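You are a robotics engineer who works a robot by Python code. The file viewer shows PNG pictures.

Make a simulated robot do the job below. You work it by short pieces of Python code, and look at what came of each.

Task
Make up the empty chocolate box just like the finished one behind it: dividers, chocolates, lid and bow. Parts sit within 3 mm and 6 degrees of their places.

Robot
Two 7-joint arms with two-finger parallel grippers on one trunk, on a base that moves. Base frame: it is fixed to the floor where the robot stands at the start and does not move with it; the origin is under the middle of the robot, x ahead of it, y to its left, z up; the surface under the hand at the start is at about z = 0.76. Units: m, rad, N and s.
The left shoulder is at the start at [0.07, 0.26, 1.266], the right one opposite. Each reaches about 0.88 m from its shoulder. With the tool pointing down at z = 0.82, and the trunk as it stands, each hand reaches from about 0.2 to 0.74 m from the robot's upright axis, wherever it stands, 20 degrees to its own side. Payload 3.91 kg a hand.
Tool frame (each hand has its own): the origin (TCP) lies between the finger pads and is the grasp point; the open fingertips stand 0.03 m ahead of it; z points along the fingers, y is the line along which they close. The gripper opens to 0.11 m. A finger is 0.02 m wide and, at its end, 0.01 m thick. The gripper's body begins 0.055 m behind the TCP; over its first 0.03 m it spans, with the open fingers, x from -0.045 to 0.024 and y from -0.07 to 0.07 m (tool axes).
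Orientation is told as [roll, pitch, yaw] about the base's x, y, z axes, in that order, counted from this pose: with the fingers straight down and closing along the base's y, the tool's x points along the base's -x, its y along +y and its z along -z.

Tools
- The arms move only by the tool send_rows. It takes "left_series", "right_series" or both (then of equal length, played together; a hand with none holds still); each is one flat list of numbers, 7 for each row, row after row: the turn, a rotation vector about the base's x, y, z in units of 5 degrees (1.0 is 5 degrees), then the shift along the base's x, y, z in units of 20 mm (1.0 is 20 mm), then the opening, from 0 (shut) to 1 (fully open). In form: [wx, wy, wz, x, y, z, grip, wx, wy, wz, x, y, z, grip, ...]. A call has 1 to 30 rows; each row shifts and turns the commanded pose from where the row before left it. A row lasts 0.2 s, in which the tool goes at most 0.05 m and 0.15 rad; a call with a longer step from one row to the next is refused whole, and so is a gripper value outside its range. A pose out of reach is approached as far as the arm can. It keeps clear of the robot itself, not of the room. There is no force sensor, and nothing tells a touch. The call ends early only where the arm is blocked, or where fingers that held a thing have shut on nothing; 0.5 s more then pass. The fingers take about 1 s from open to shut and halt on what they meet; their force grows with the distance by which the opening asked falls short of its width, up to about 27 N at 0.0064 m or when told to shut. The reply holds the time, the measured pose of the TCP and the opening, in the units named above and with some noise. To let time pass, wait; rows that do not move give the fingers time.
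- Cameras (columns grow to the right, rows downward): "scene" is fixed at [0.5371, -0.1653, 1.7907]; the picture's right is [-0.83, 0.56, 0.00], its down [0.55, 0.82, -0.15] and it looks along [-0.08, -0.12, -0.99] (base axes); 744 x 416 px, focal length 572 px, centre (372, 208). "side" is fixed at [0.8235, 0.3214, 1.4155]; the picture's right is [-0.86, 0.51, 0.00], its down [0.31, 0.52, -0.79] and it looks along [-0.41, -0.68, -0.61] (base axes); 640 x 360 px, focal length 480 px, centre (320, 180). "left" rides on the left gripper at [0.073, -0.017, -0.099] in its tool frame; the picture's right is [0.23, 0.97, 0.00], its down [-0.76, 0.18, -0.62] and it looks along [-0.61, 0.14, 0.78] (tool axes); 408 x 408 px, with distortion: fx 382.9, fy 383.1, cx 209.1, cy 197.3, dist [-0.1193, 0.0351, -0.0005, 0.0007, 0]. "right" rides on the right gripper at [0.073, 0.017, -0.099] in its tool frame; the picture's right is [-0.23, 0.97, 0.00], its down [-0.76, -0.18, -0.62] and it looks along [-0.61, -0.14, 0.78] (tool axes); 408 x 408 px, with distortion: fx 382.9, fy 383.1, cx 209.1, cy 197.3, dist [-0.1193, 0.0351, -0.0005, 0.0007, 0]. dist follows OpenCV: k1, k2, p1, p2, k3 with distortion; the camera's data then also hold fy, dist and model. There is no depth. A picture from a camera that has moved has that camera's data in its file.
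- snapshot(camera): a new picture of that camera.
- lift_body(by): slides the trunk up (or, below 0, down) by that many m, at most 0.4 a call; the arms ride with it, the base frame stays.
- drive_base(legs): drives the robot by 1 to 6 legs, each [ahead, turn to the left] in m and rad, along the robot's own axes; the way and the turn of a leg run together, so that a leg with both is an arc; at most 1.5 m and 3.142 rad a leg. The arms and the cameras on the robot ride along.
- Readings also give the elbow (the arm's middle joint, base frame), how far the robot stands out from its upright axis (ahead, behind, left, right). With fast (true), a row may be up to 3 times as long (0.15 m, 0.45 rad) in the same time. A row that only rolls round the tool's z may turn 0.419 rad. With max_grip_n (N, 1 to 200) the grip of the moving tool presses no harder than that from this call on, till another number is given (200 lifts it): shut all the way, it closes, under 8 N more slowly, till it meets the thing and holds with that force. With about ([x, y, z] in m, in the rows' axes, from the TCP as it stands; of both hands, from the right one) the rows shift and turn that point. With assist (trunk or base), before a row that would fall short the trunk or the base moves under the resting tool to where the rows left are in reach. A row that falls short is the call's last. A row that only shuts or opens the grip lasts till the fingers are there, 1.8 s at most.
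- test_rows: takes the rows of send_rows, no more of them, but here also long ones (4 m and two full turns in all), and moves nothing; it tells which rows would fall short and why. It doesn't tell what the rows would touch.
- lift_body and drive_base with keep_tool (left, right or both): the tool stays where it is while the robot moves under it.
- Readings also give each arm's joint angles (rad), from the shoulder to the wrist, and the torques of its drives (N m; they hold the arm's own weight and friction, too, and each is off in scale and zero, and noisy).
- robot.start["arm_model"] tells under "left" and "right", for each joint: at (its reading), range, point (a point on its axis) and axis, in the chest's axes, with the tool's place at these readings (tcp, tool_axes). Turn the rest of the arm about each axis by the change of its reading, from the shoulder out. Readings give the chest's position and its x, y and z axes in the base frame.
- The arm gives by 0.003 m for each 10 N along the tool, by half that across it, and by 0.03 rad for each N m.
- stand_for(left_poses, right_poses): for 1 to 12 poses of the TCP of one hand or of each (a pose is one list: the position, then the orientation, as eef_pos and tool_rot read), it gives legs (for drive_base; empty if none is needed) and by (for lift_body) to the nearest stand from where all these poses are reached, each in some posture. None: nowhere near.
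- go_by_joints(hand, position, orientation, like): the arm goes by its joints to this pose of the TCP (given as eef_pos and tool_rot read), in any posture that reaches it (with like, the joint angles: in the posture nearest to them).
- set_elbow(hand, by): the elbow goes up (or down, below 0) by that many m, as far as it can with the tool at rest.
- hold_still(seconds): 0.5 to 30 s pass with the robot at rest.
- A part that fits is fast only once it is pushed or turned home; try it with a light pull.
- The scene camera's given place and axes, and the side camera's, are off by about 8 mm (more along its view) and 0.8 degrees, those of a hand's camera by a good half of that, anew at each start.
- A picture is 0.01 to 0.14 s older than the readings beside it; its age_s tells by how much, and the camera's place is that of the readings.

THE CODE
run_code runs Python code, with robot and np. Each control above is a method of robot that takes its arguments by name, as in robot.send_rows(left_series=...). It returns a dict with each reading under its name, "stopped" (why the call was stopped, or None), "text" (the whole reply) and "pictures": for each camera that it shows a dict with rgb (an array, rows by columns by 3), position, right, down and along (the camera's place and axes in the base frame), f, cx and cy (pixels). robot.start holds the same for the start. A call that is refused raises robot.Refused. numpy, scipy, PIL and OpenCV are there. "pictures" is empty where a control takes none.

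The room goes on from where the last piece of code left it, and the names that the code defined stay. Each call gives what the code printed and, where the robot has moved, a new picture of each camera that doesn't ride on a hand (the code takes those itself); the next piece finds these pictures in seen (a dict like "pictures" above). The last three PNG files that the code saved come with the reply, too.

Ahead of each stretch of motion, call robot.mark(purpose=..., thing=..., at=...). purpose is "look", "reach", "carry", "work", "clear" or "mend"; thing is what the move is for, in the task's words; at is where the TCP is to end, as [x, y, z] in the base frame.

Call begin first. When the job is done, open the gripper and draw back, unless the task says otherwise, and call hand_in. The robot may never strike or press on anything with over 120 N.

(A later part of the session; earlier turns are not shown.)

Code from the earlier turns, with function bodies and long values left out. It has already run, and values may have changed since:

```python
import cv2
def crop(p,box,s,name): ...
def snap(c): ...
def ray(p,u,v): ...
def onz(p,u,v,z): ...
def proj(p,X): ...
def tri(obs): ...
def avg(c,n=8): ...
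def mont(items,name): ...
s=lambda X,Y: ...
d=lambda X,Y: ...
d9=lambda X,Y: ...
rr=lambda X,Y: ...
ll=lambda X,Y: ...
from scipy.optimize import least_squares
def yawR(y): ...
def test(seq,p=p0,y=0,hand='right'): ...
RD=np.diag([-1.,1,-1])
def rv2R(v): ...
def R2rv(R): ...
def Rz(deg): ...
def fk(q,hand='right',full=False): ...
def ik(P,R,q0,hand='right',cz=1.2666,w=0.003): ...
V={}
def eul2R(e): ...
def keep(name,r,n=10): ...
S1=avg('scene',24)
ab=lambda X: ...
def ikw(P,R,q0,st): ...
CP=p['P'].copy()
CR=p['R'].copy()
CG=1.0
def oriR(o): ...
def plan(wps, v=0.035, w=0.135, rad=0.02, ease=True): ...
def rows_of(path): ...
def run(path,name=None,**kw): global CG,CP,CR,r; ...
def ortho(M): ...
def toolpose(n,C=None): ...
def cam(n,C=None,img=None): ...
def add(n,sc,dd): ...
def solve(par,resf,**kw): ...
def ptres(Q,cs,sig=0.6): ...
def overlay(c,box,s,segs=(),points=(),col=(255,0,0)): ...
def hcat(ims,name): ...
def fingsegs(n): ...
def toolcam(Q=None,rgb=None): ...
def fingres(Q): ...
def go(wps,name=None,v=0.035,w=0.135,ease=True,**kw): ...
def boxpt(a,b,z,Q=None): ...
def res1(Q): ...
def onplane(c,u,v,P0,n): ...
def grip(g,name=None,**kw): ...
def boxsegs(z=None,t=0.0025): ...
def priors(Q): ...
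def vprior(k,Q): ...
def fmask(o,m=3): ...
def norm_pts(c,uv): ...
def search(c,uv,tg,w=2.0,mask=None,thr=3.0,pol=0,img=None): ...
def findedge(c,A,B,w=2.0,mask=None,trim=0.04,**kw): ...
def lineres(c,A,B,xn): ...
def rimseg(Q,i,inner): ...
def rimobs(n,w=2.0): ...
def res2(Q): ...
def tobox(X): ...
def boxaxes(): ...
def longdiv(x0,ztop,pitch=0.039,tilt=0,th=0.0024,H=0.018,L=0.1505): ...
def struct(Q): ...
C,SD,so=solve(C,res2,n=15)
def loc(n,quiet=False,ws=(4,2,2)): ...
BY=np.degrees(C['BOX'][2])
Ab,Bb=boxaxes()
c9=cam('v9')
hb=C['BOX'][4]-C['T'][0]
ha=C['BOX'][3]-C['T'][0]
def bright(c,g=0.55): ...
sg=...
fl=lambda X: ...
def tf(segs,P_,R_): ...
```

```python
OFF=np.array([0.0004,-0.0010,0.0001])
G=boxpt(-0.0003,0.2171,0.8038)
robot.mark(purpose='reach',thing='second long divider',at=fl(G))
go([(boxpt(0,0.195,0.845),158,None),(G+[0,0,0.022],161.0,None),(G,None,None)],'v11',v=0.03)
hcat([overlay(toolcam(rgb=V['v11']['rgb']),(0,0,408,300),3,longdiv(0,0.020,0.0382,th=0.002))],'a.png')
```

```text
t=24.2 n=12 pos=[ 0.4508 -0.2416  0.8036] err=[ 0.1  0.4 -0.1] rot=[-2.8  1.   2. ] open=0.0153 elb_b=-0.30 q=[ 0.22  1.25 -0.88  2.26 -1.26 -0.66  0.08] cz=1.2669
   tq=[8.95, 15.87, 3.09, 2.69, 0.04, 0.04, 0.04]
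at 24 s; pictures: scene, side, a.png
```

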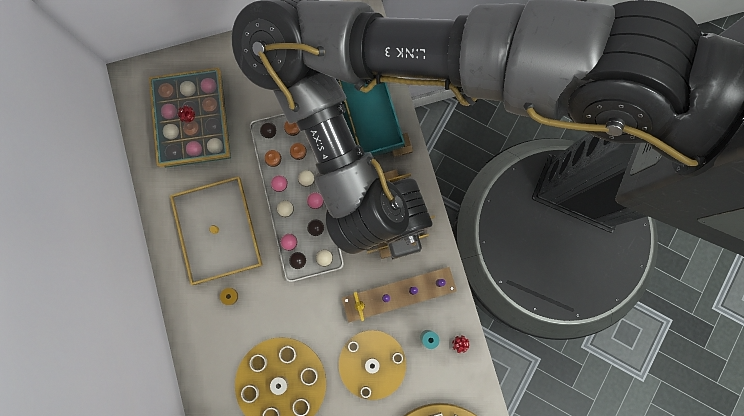

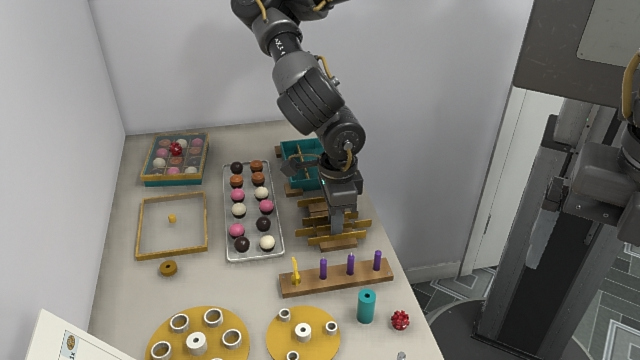

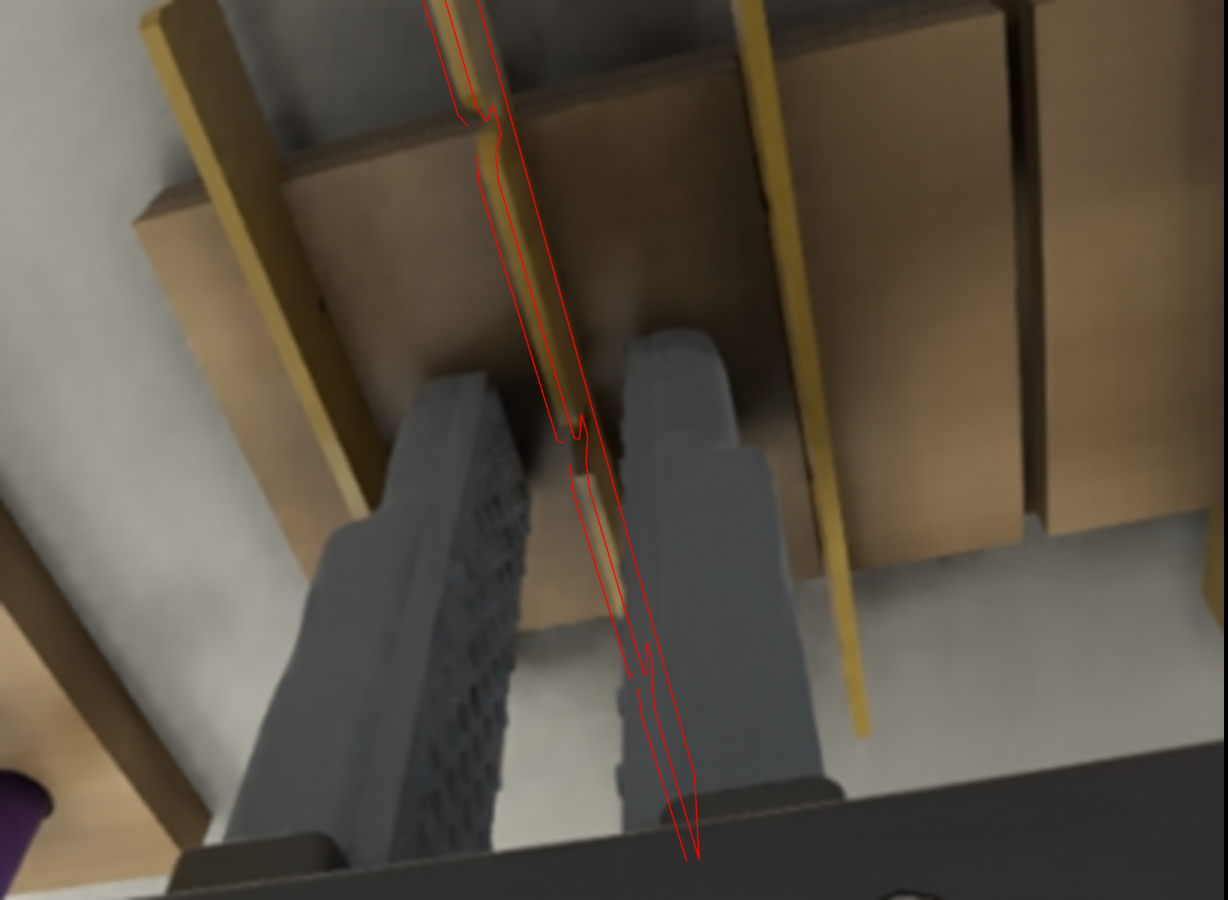

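```python
tc=toolcam()
for z in(0.020,0.021):print(z,[np.round(onz(tc,u/3,v/3,z)*1000,1)[:2] for u,v in[(470,97),(490,165),(570,423),(585,477)]])
def shutat(dt,g=0.0,name=None,**kw):
    P2=CP+CR@np.array(dt);return run([(P2,CR.copy(),CG),(P2,CR.copy(),g/0.11)],name,**kw)
shutat([0.0014,0.0008,0],0,'v12')
OFF=np.array([-0.0005,-0.0009,0.0002])
T=boxpt(-0.0191,0,0.834)
robot.mark(purpose='carry',thing='second long divider',at=fl(boxpt(-0.0191,0,0.7995)))
H0=CP+OFF
go([(H0+[0,0,0.03],None,None),(H0+[-0.006,-0.018,0.046],155,None),(T+[0.005,0.015,0.012],BY+95,None),(T,BY+90.1,None)],'v13',v=0.028)
loc('v13')
hcat([overlay(cam('v13'),(0,0,408,300),2.2,boxsegs(t=C['T'][0])+tf(longdiv(0,0,0.0382,th=0.002,H=0.018),boxpt(0.0191,0,0.781),Rz(BY+90)@RD)),overlay(toolcam(rgb=V['v13']['rgb']),(130,0,200,145),5,longdiv(0,0.020,0.0382,th=0.002))],'a.png')
```

```text
0.02 [array([43.2,  0.7]), array([36.3,  0.6]), array([5.7, 1. ]), array([-1.8,  0.9])]
0.021 [array([43. ,  0.5]), array([36. ,  0.4]), array([5.1, 0.8]), array([-2.5,  0.7])]
t=24.9 n=2 pos=[ 0.4512 -0.2425  0.8031] err=[-0.6  0.8 -0.6] rot=[-2.8  1.   0. ] open=0.0014 elb_b=-0.30 q=[ 0.21  1.25 -0.88  2.26 -1.25 -0.65  0.08] cz=1.2669
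   tq=[8.64, 15.86, 3.33, 2.43, 0.12, 0.09, 0.0]
t=28.3 n=14 pos=[ 0.3645 -0.4413  0.8346] err=[-0.   0.6  0.8] rot=[ 2.8 -4.1  3.5] open=0.0014 elb_b=-0.34 q=[-0.2   1.78 -1.51  2.22  0.15 -0.43  0.82] cz=1.2669
   tq=[1.38, 19.51, -1.62, 1.73, -0.08, 0.09, -0.04]
v13 tip in box [-18.9   1.1 803.5] yaw rel 90.23 true-cmd [-0.   0.  -0.3  2.2 -2.8  2.2] [(0, 0, 24, -0.1), (0, 1, 25, 0.0), (2, 0, 30, 0.0), (2, 1, 30, -0.1), (3, 0, 9, -0.1), (3, 1, 8, 0.1)]
at 28 s; pictures: scene, side, a.png
```

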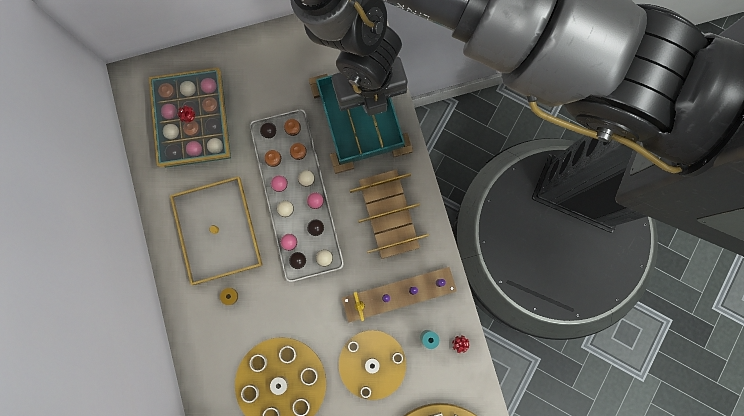

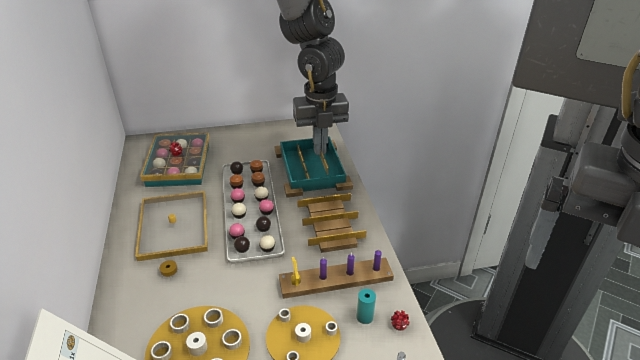

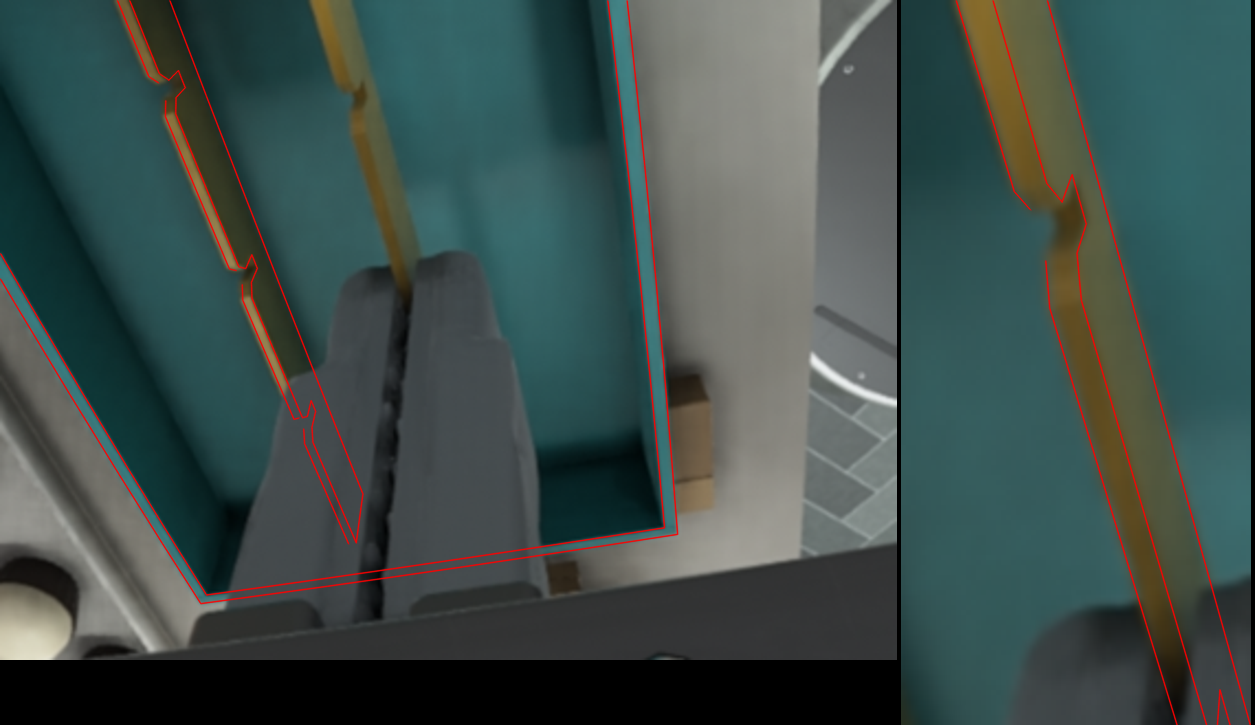

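```python
def fixoff(n,T):
    global OFF
    P_,R_=toolpose(n); tip=P_+R_[:,2]*0.03; OFF=tip+[0,0,0.03]-V[n]['CP']; print('OFF',np.round(OFF*1000,1))
fixoff('v13',T)
go([(boxpt(-0.0191,0.0001,0.830),BY+90,None),(boxpt(-0.0191,0.0001,0.8002),None,None)],'v14',v=0.007)
V['v14']['touch']=True;loc('v14')
LD=lambda a:tf(longdiv(0,0,0.0382,th=0.002,H=0.018),boxpt(a,0,0.781),Rz(np.degrees(C['BOX'][2])+90)@RD)
hcat([overlay(cam('v14'),(0,0,408,300),2.2,boxsegs(t=C['T'][0])+LD(0.0191)),overlay(toolcam(rgb=V['v14']['rgb']),(130,0,200,145),5,longdiv(0,0.020,0.0382,th=0.002))],'a.png')
```

```text
OFF [ 0.1  0.1 -0.3]
t=29.7 n=6 pos=[ 0.3631 -0.4442  0.8007] err=[-0.9 -1.4  0.2] rot=[-0.  -3.2  0.2] open=0.0013 elb_b=-0.35 q=[-0.19  1.7  -1.49  2.13  0.13 -0.44  0.83] cz=1.267
   tq=[1.36, 18.93, -1.43, 1.52, 0.32, 0.15, 0.0]
v14 tip in box [-18.7  -2.4 771.4] yaw rel 89.93 true-cmd [-0.5 -2.4  0.9 -0.7 -3.3 -1.3] [(0, 0, 11, -0.1), (0, 1, 13, 0.1), (2, 0, 26, 0.1), (2, 1, 27, -0.1)]
at 30 s; pictures: scene, side, a.png
```

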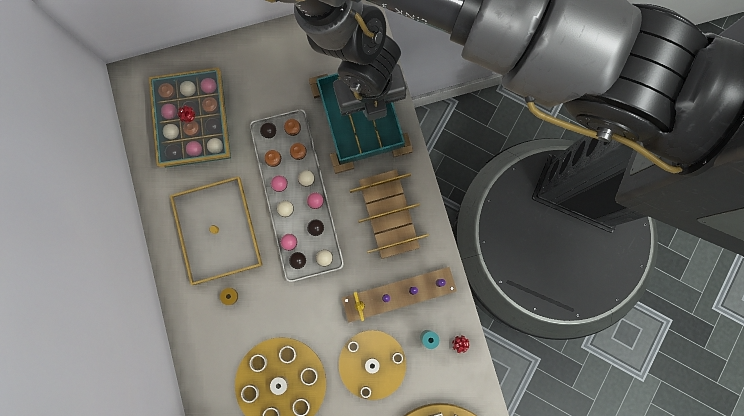

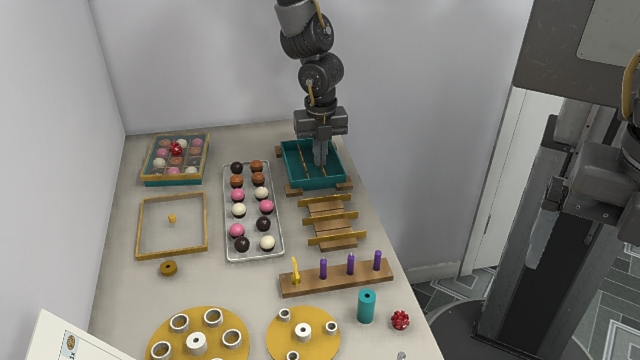

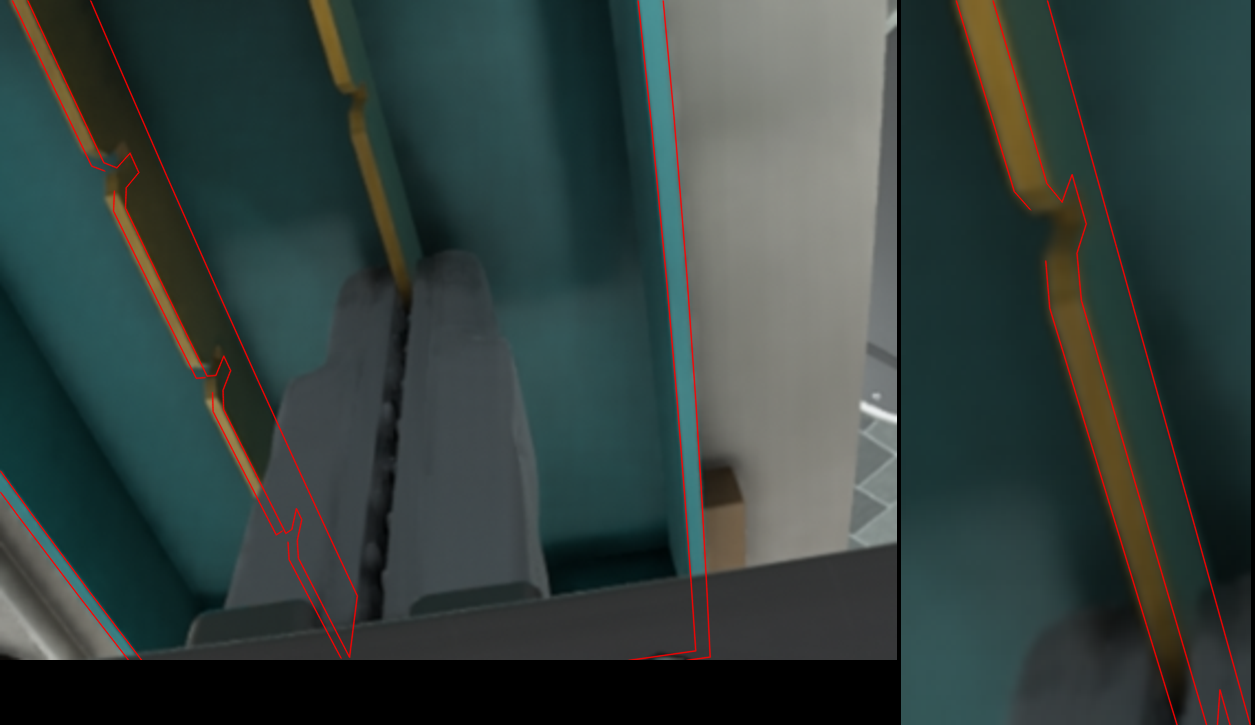

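```python
robot.mark(purpose='clear',thing='second long divider',at=fl(boxpt(-0.019,0.0,0.83)))
grip(0.015)
OFF=np.array([0.0,-0.0007,0.0001])
G=boxpt(0.0002,0.1324,0.8038)
robot.mark(purpose='reach',thing='first short divider',at=fl(G))
go([(boxpt(-0.0191,0,0.826),None,None),(boxpt(-0.016,0.02,0.842),BY+104,None),(boxpt(0,0.118,0.840),157,None),(G+[0,0,0.022],160.9,None),(G,None,None)],'v15',v=0.03)
def shortdiv(x0,ztop,y0=0,th=0.002,H=0.018,L=0.1123):
    pr=[(-L/2,0),(L/2,0),(L/2,H)]
    for k in(0.0191,-0.0191): pr+=[(k+0.0036,H),(k+0.0014,H-0.003),(k+0.0014,H/2),(k-0.0014,H/2),(k-0.0014,H-0.003),(k-0.0036,H)]
    pr+=[(-L/2,H)];q=[np.array([x0+x,y0+th/2,ztop+z]) for x,z in pr]
    return [(q[i],q[(i+1)%len(q)]) for i in range(len(q))]+[(q[0]-[0,th,0],q[1]-[0,th,0])]
hcat([overlay(toolcam(rgb=V['v15']['rgb']),(0,0,408,300),3,shortdiv(0,0.020)+shortdiv(0,0.020,-0.0562))],'a.png')
```

```text
t=30.3 n=1 pos=[ 0.3632 -0.4433  0.8007] err=[-0.8 -0.5  0.2] rot=[ 1.9 -3.8  0.2] open=0.0152 elb_b=-0.35 q=[-0.19  1.7  -1.49  2.13  0.13 -0.44  0.83] cz=1.2668
   tq=[1.17, 20.28, -1.53, 1.41, -0.03, 0.2, 0.09]
t=33.8 n=15 pos=[ 0.4255 -0.3226  0.8043] err=[0.9 0.2 0.6] rot=[ 5.7  1.2 -3.2] open=0.0152 elb_b=-0.35 q=[-0.05  1.53 -1.    2.25 -0.64 -0.61 -0.3 ] cz=1.2669
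   tq=[4.56, 17.97, 1.45, 2.72, 0.16, 0.05, 0.07]
at 34 s; pictures: scene, side, a.png
```

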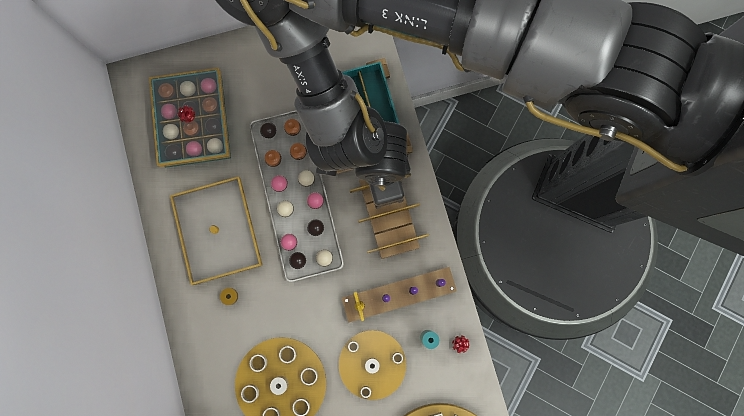

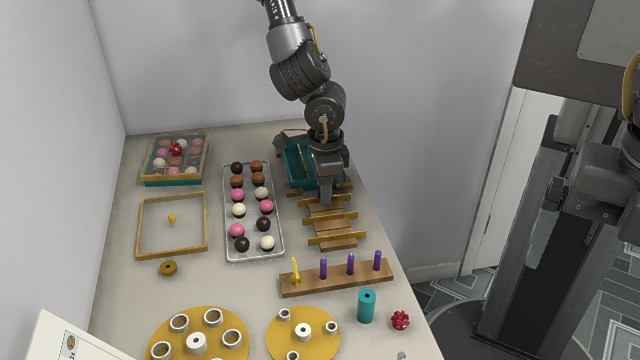

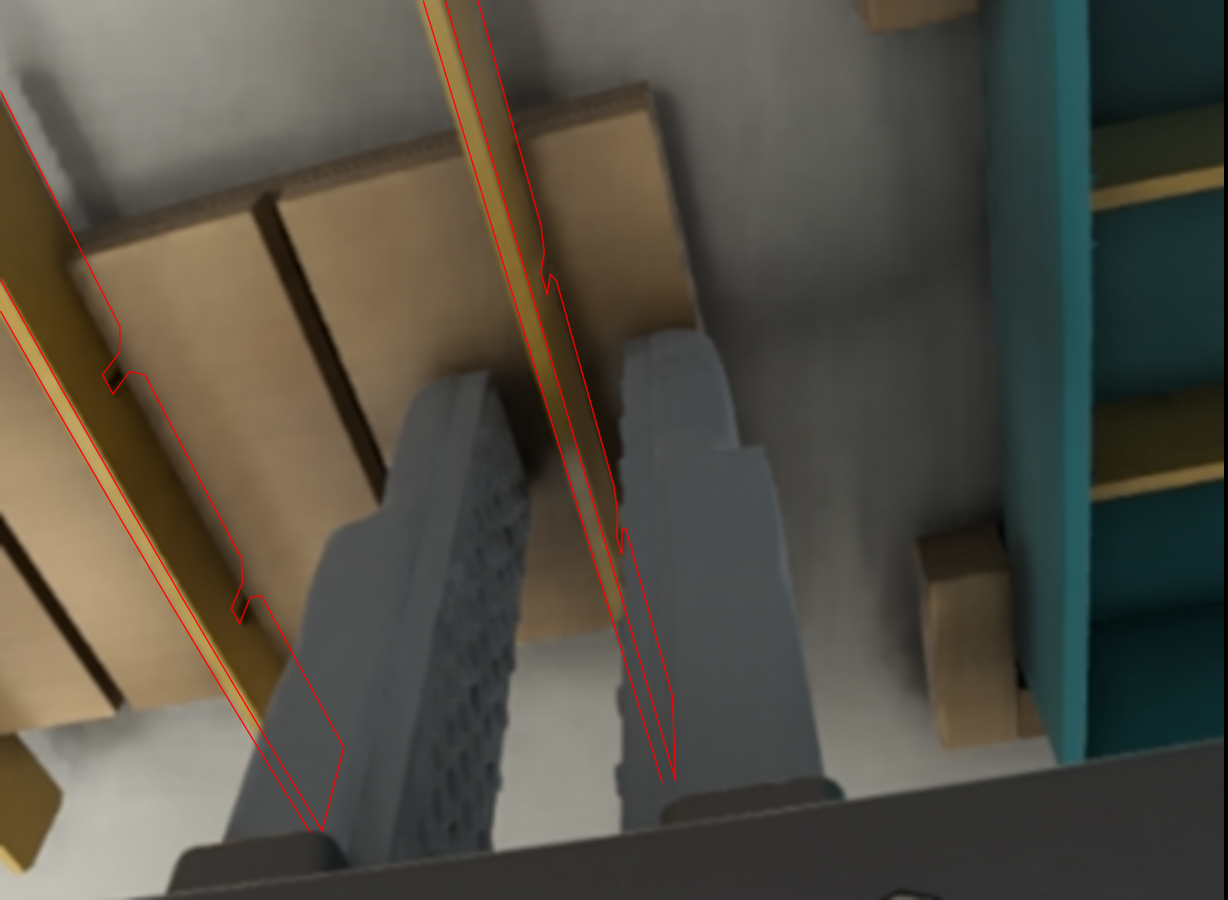

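```python
grip(0.0)
def carry_short(b,name,thing):
    global OFF
    T=boxpt(0,b,0.834);H0=CP+OFF
    robot.mark(purpose='carry',thing=thing,at=fl(boxpt(0,b,0.8003)))
    go([(H0+[0,0,0.03],None,None),(H0+[-0.006,-0.018,0.044],None,None),(T+[0.005,0.015,0.010],BY+180,None),(T,None,None)],name,v=0.028)
    loc(name);show_short(name)
def show_short(name,extra=[]):
    hcat([overlay(cam(name),(0,0,408,300),2.2,boxsegs(t=C['T'][0])+LD(0.0191)+LD(-0.0191)+extra),overlay(toolcam(rgb=V[name]['rgb']),(150,40,200,130),7,shortdiv(0,0.020)),overlay(toolcam(rgb=V[name]['rgb']),(160,40,200,130),7)],'a.png')
carry_short(-0.0382,'v16','first short divider')
```

```text
t=34.6 n=1 pos=[ 0.4259 -0.3229  0.8048] err=[ 1.3 -0.1  1.1] rot=[ 5.7  1.2 -3.2] open=0.001 elb_b=-0.34 q=[-0.05  1.54 -1.    2.25 -0.64 -0.61 -0.3 ] cz=1.2669
   tq=[5.64, 18.18, 1.5, 2.61, 0.08, 0.11, 0.02]
t=37.0 n=9 pos=[ 0.3702 -0.4843  0.8348] err=[0.3 0.1 0.9] rot=[ 6.  -1.  -4.6] open=0.001 elb_b=-0.34 q=[-0.21  1.81 -1.57  2.1   0.22 -0.28 -0.75] cz=1.2669
   tq=[-0.1, 20.89, -2.33, 0.43, -0.08, 0.04, 0.1]
v16 tip in box [  1.3 -39.5 803.9] yaw rel 179.78 true-cmd [ 0.8 -2.5  0.   5.4 -0.5 -3.8] [(0, 1, 5, 0.0), (1, 0, 34, 0.2), (1, 1, 19, -0.5), (2, 0, 19, -0.1), (2, 1, 18, -0.0), (3, 1, 5, -0.0)]
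at 37 s; pictures: scene, side, a.png
```

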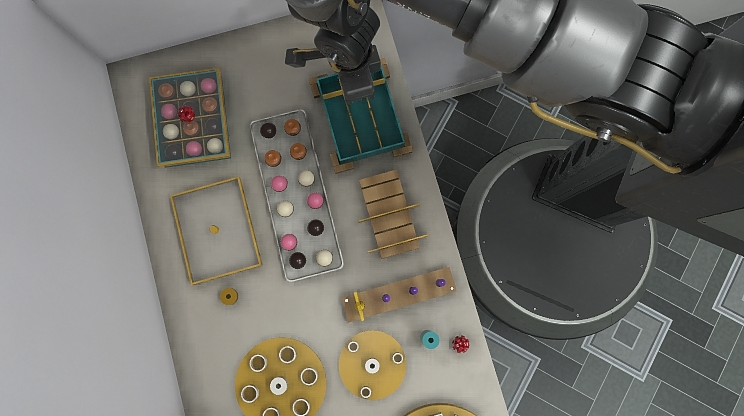

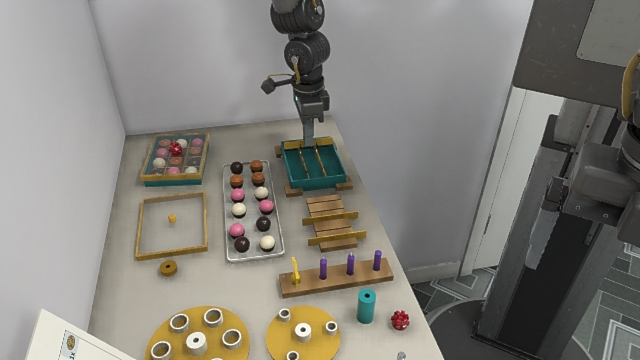

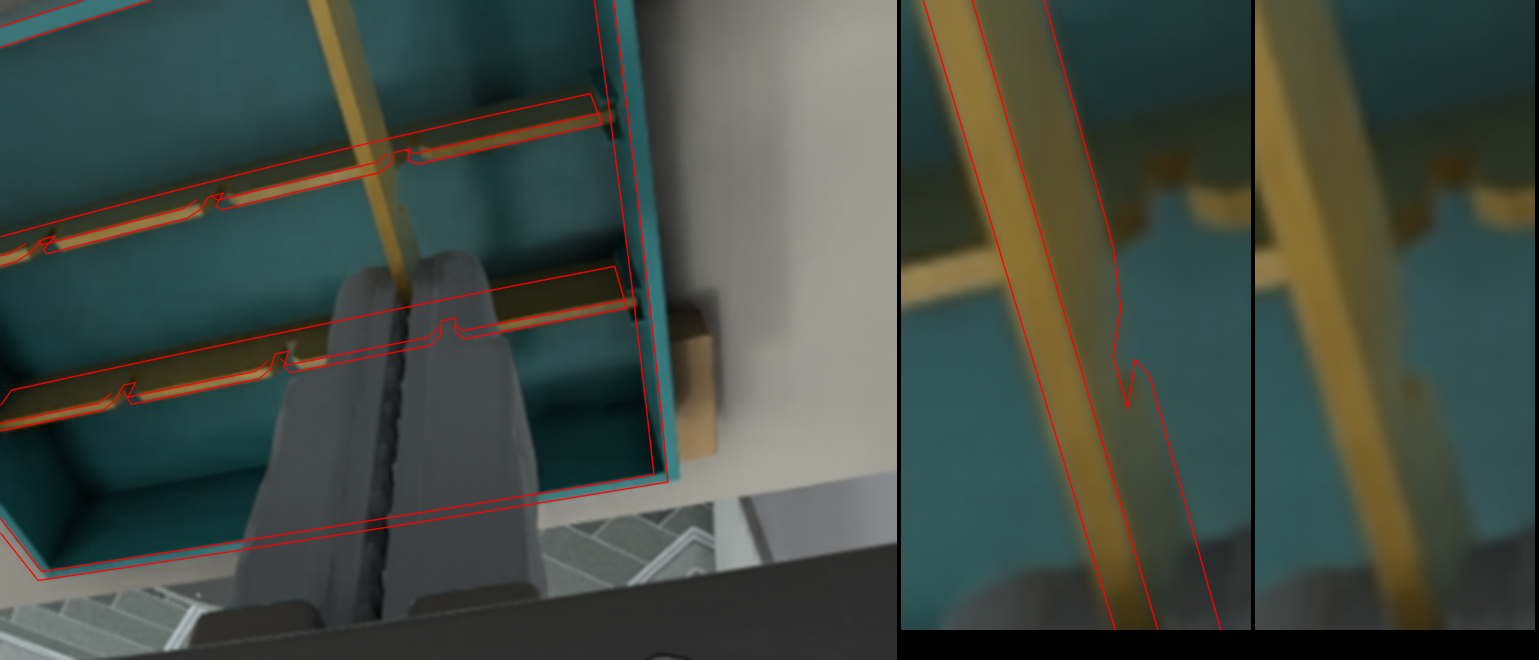

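```python
PLACED=[('L',0.0191),('L',-0.0191)]
def modeledges():
    E=[rimseg(C,i,inn) for i in range(4) for inn in(0,1)]
    for k,x in PLACED:
        for e in(-0.001,0.001):
            E.append([boxpt(x+e,-0.072,0.781),boxpt(x+e,0.072,0.781)] if k=='L' else [boxpt(-0.054,x+e,0.781),boxpt(0.054,x+e,0.781)])
    return E
def loc(n,quiet=False,xmask=None,sxy=0.002):
    Q=dict(C);Q[n]=np.zeros(6);vprior(n,Q);p=V[n]
    x0=least_squares(lambda x:np.concatenate(vprior(n,{**Q,n:x})),np.zeros(6),x_scale=0.001).x
    sg=np.array([sxy,sxy,0.0005,0.001,0.001,0.003]);E=modeledges();m=fmask(p['open'])
    if xmask is not None:m=m|xmask
    def fit(x,ws):
        for w in ws:
            Q[n]=x;c=cam(n,Q);eo=[]
            for A,B in E:
                uv=findedge(c,A,B,w,m)
                if len(uv)>=3:eo.append((A,B,norm_pts(c,uv)))
            if not eo:return 0,x,0
            def f(x):
                Q[n]=x;c=cam(n,Q);return np.concatenate([(x-x0)/sg]+[np.arctan(lineres(c,A,B,xn))/0.8 for A,B,xn in eo])
            so=least_squares(f,x,x_scale=0.001,max_nfev=8);x=so.x
        return int((np.abs(so.fun[6:])<0.7).sum()),x,len(so.fun)-6
    res=[fit(x0+np.r_[dx,dy,0,0,0,0],(2,1.5)) for dx in(-0.0018,0,0.0018) for dy in(-0.0018,0,0.0018)]
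    k,x,tot=fit(max(res,key=lambda t:t[0])[1],(1.5,));C[n]=x;P_,R_=toolpose(n)
    yw=np.degrees(np.arctan2(-R_[1,0],-R_[0,0])-C['BOX'][2])
    if not quiet:print(n,'tip in box',tobox(P_+R_[:,2]*0.03),'yaw rel %.2f'%yw,'true-cmd',np.round((C[n]-p['e3'])*1000,1),'inliers',k,'/',tot)
    return P_,R_
for n in['v7','v10','v13','v15','v16']:loc(n)
show_short('v16')
S16=avg('scene',12)
def shift(a,b,box):
    x0,y0,x1,y1=box;g=lambda p:cv2.GaussianBlur((p['rgb'][y0:y1,x0:x1,1].astype(np.float32)-p['rgb'][y0:y1,x0:x1,0]).clip(0,25),(0,0),0.8)
    return cv2.findTransformECC(g(a),g(b),np.eye(2,3,dtype=np.float32),cv2.MOTION_TRANSLATION)[1][:,2]
print('box shift px',shift(S1,S16,(322,135,412,172)))
```

```text
v7 tip in box [ 17.4  -0.  812.3] yaw rel 89.78 true-cmd [-1.1 -0.9  0.2  1.6 -0.5 -2.9] inliers 155 / 157
v10 tip in box [ 11.8  19.7 819.7] yaw rel 111.85 true-cmd [-0.3 -1.1 -0.  -1.5 -1.  -2.6] inliers 159 / 164
v13 tip in box [-19.    1.2 803.4] yaw rel 90.07 true-cmd [-0.1  0.1 -0.4  2.1 -3.3 -0.6] inliers 162 / 179
v15 tip in box [  1.  133.6 773.8] yaw rel 179.30 true-cmd [ 1.2  0.   0.1  4.1  0.7 -3.8] inliers 75 / 75
v16 tip in box [  1.3 -36.7 804. ] yaw rel 179.78 true-cmd [ 1.7  0.2  0.1  4.9 -0.5 -3.9] inliers 219 / 229
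box shift px [ 0.3218 -0.1525]
at 37 s; pictures: a.png
```

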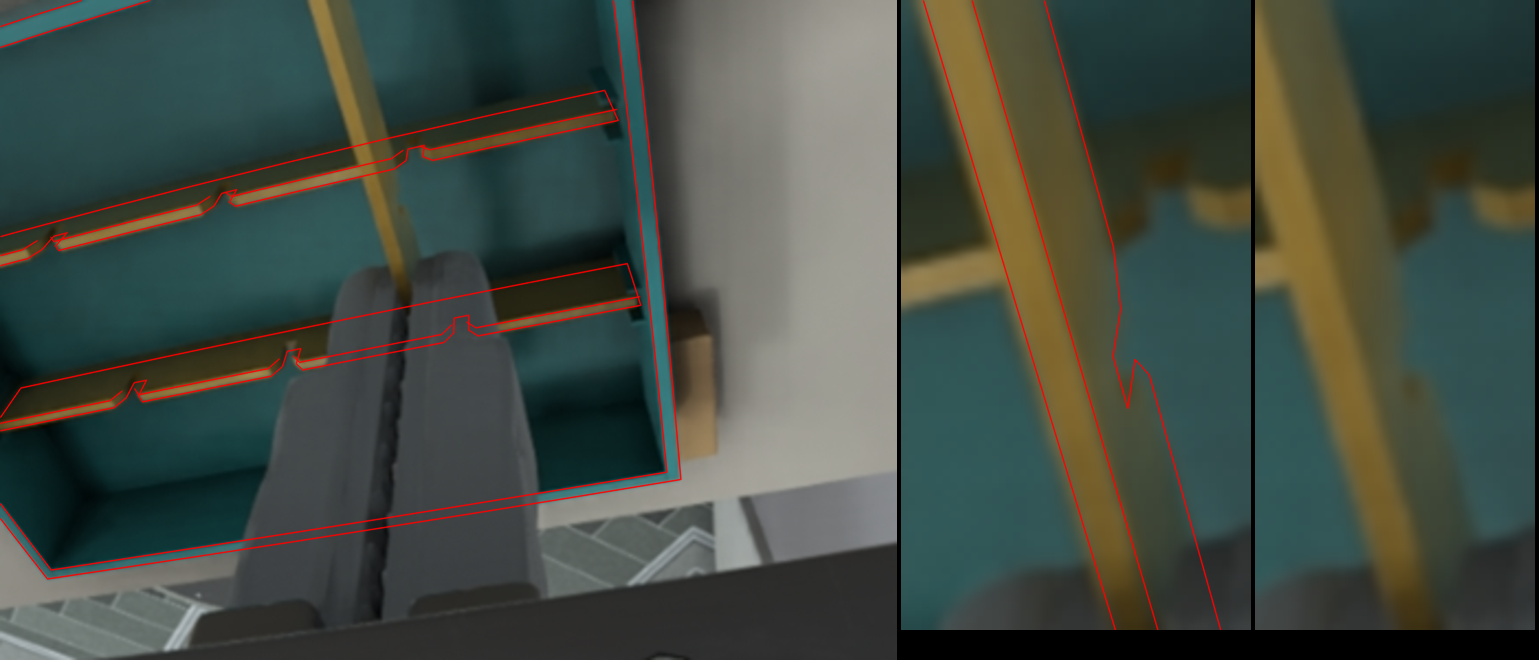

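```python
def tipof(n): P_,R_=toolpose(n);return P_+R_[:,2]*0.03
def lower(n,a,b,z,name,gain=0.7,v=0.007,yaw=None):
    global OFF
    tip=tipof(n);e=boxpt(a,b,0)-tip;e[2]=0;oz=np.clip(tip[2]+0.03-V[n]['CP'][2],-0.0005,0.0005)
    X=CP+gain*e;print('corr',np.round(gain*e*1000,1))
    run(plan([(X-[0,0,0.004],yaw,None),(np.r_[X[:2],z-oz],None,None)],v=v),name);V[name]['touch']=True
lower('v16',0.0004,-0.0383,0.8001,'v17');loc('v17');show_short('v17')
```

```text
corr [-0.9 -0.9  0. ]
t=38.5 n=6 pos=[ 0.3691 -0.4864  0.8013] err=[ 0.1 -1.2  1.3] rot=[ 3.5 -2.2 -4.5] open=0.001 elb_b=-0.35 q=[-0.21  1.72 -1.55  2.02  0.2  -0.3  -0.75] cz=1.2669
   tq=[-0.23, 19.29, -2.39, 0.97, 0.1, 0.17, 0.0]
v17 tip in box [  0.3 -38.3 770. ] yaw rel 179.84 true-cmd [ 1.1 -0.1  0.1  3.5 -1.3 -2.7] inliers 140 / 164
at 39 s; pictures: scene, side, a.png
```

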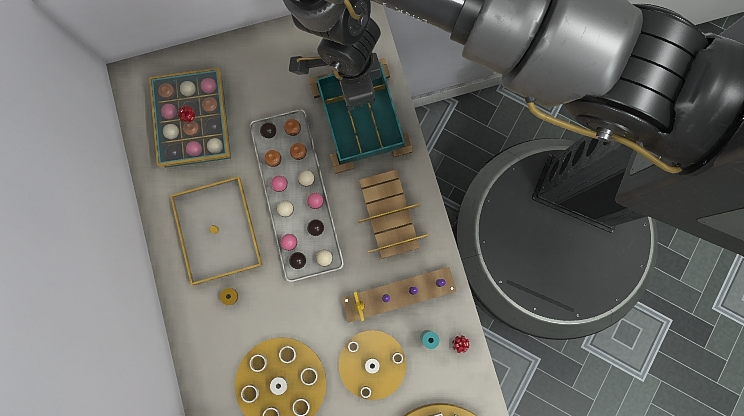

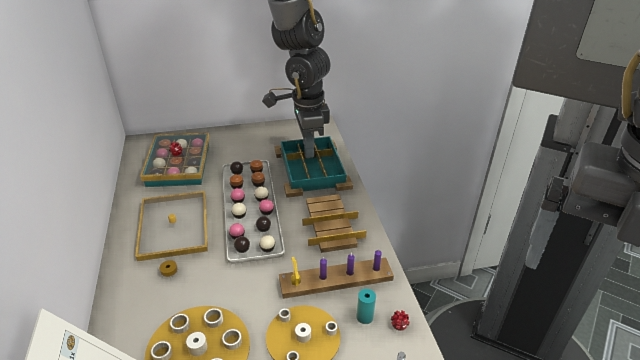

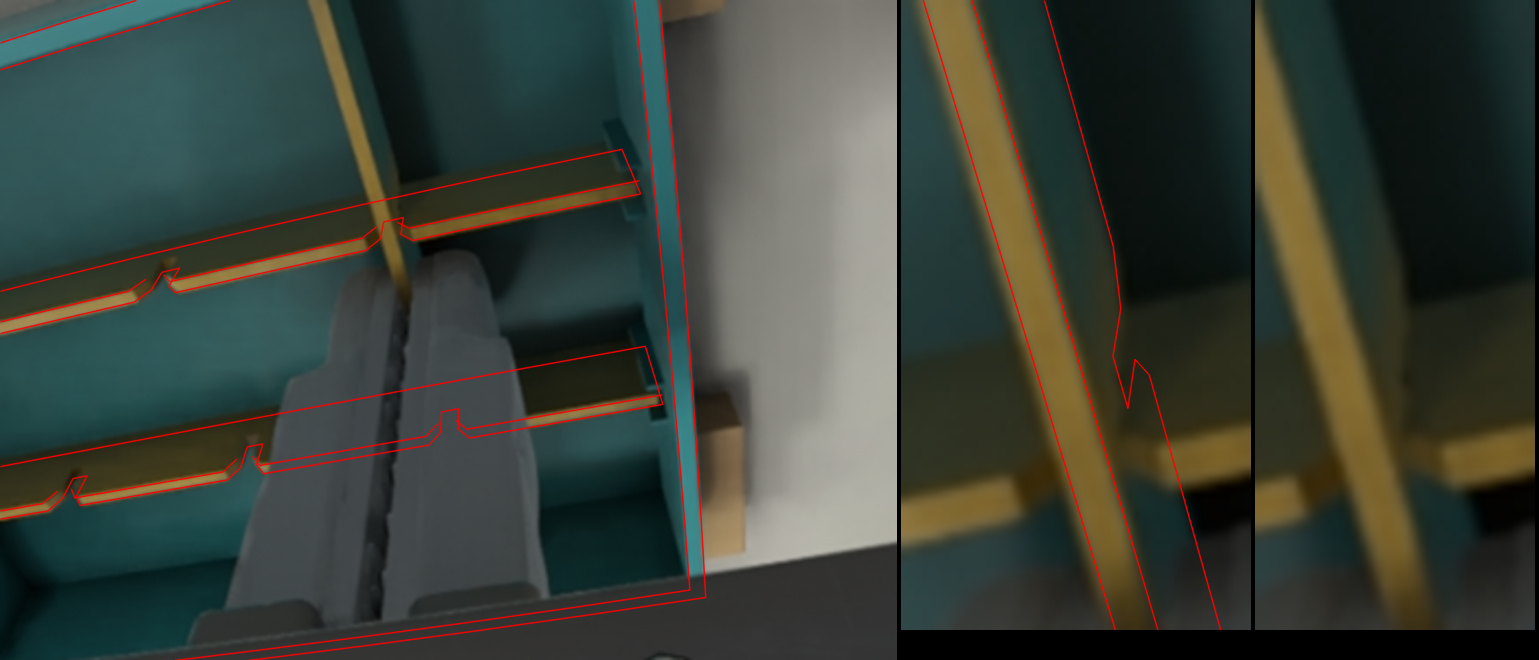

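```python
PLACED.append(('S',-0.0382))
def fetch_short(bfrom,G,name,old,thing):
    global OFF
    robot.mark(purpose='clear',thing=old,at=fl(boxpt(0,bfrom,0.83)))
    grip(0.015)
    OFF=np.array([0.0004,-0.0003,0.0001])
    robot.mark(purpose='reach',thing=thing,at=fl(G));H0=CP+OFF
    go([(H0+[0,0,0.022],None,None),(H0+[0.006,0.018,0.040],None,None),(G+[-0.005,-0.016,0.036],160.9,None),(G+[0,0,0.020],None,None),(G,None,None)],name,v=0.03)
    hcat([overlay(toolcam(rgb=V[name]['rgb']),(0,0,408,300),2.6,shortdiv(0,0.020)+shortdiv(0,0.020,-0.0562))],'a.png')
fetch_short(-0.0382,boxpt(0.0,0.1888,0.8038),'v18','first short divider','second short divider')
```

```text
t=39.1 n=1 pos=[ 0.369  -0.4863  0.8009] err=[ 0.  -1.1  0.9] rot=[ 6.  -1.  -4.6] open=0.0152 elb_b=-0.35 q=[-0.21  1.72 -1.55  2.02  0.2  -0.3  -0.75] cz=1.2669
   tq=[0.23, 20.16, -2.37, 0.09, 0.05, 0.14, 0.03]
t=41.9 n=11 pos=[ 0.4424 -0.2704  0.8034] err=[ 0.4 -0.7 -0.3] rot=[ 4.1 -0.4  1.8] open=0.0152 elb_b=-0.33 q=[ 0.08  1.35 -0.87  2.27 -1.06 -0.65 -0.06] cz=1.2669
   tq=[8.17, 17.18, 2.88, 2.9, 0.17, 0.09, 0.06]
at 42 s; pictures: scene, side, a.png
```

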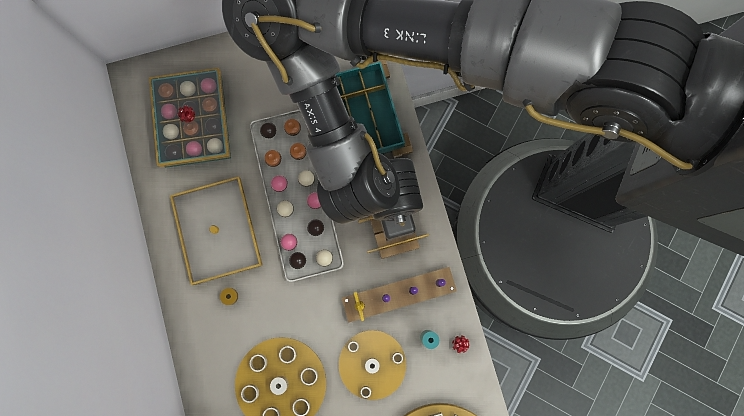

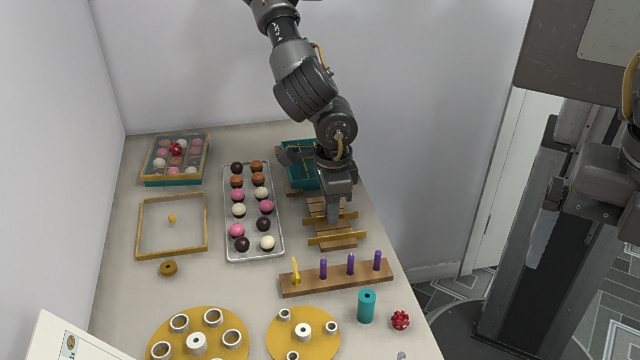

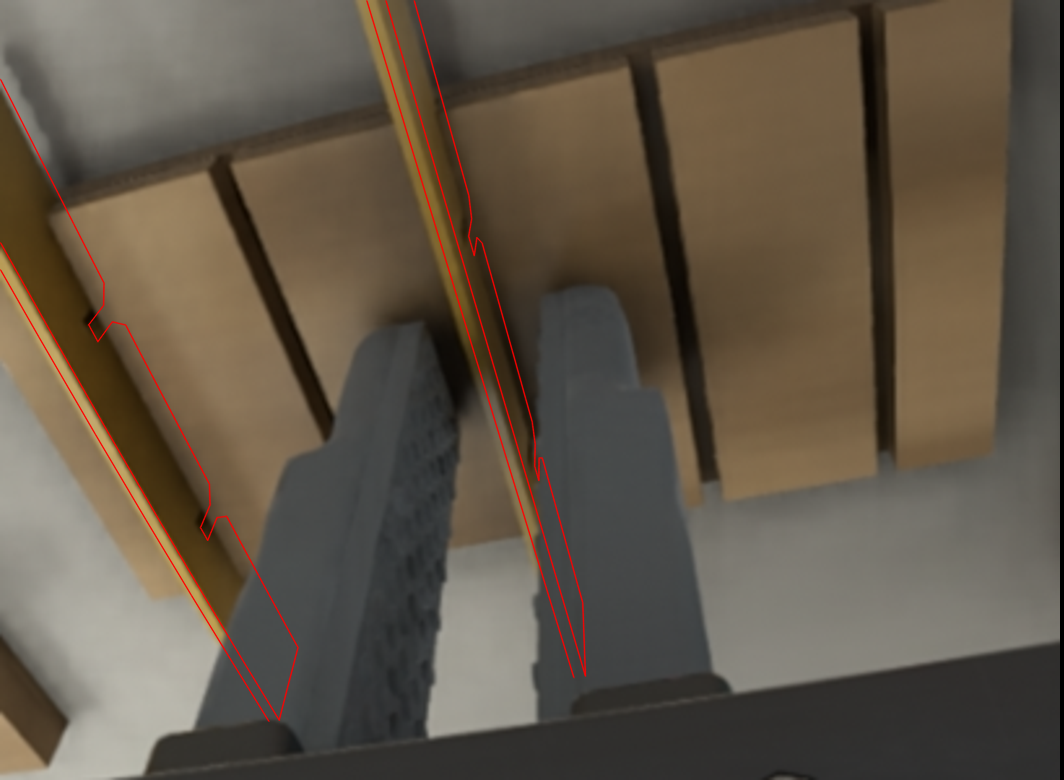

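```python
shutat([0.0006,-0.0005,0])
OFF=np.array([0.0013,0.0001,0.0001])
carry_short(0.0,'v19','second short divider')
```

```text
t=42.5 n=2 pos=[ 0.4426 -0.2698  0.8038] err=[-0.1 -0.4  0.1] rot=[ 4.1 -0.4  1.8] open=0.0011 elb_b=-0.32 q=[ 0.09  1.35 -0.87  2.27 -1.06 -0.65 -0.06] cz=1.2669
   tq=[6.81, 17.19, 2.55, 2.51, 0.07, 0.15, 0.01]
t=45.0 n=10 pos=[ 0.3812 -0.4495  0.8336] err=[ 0.4 -0.5 -0.3] rot=[ 6.  -1.  -4.6] open=0.0013 elb_b=-0.34 q=[-0.21  1.8  -1.46  2.17  0.1  -0.37 -0.7 ] cz=1.2669
   tq=[1.33, 19.8, -1.26, 1.15, -0.01, 0.08, 0.11]
v19 tip in box [  0.5  -0.4 804.2] yaw rel 179.83 true-cmd [ 1.6 -0.6  0.3  4.8  0.5 -3. ] inliers 299 / 342
at 45 s; pictures: scene, side, a.png
```

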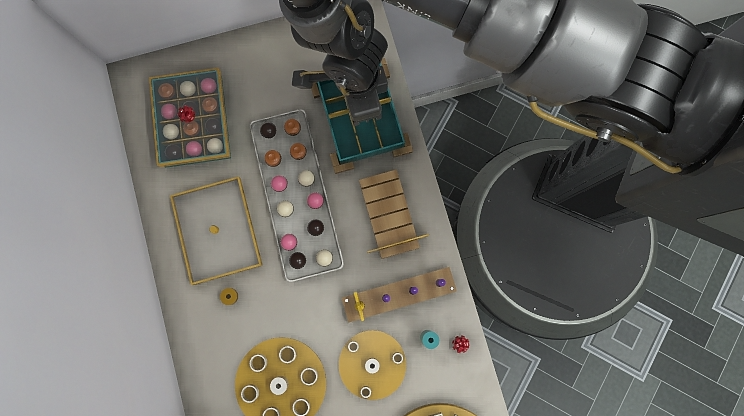

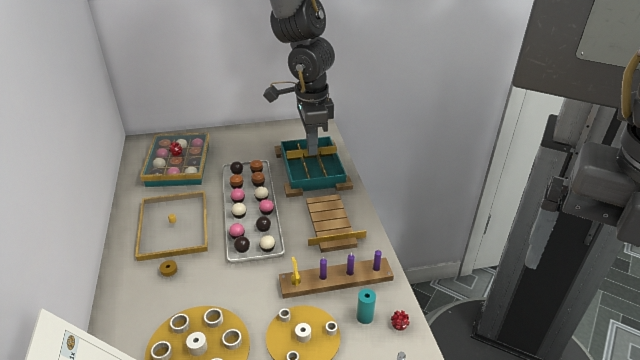

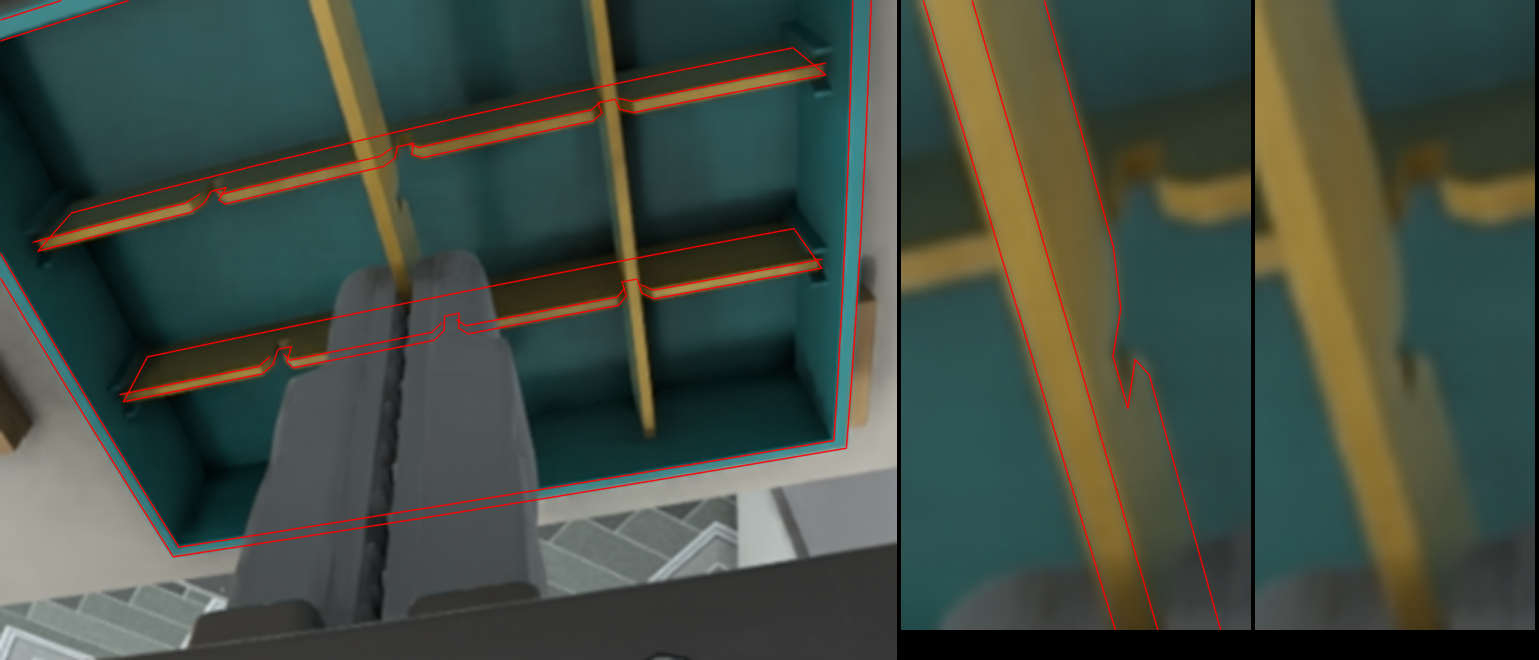

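```python
lower('v19',0.0001,-0.0001,0.8001,'v20');loc('v20');show_short('v20')
```

```text
corr [-0.2  0.3  0. ]
t=46.5 n=6 pos=[ 0.381  -0.4486  0.8013] err=[0.4 0.1 1.5] rot=[ 6.  -1.  -6.6] open=0.0013 elb_b=-0.35 q=[-0.2   1.71 -1.43  2.1   0.07 -0.38 -0.7 ] cz=1.267
   tq=[0.63, 19.35, -1.48, 0.67, 0.12, 0.13, -0.03]
v20 tip in box [  0.    0.1 771.2] yaw rel 179.81 true-cmd [ 1.5 -0.2  1.4  4.7 -0.6 -3.3] inliers 195 / 229
at 46 s; pictures: scene, side, a.png
```

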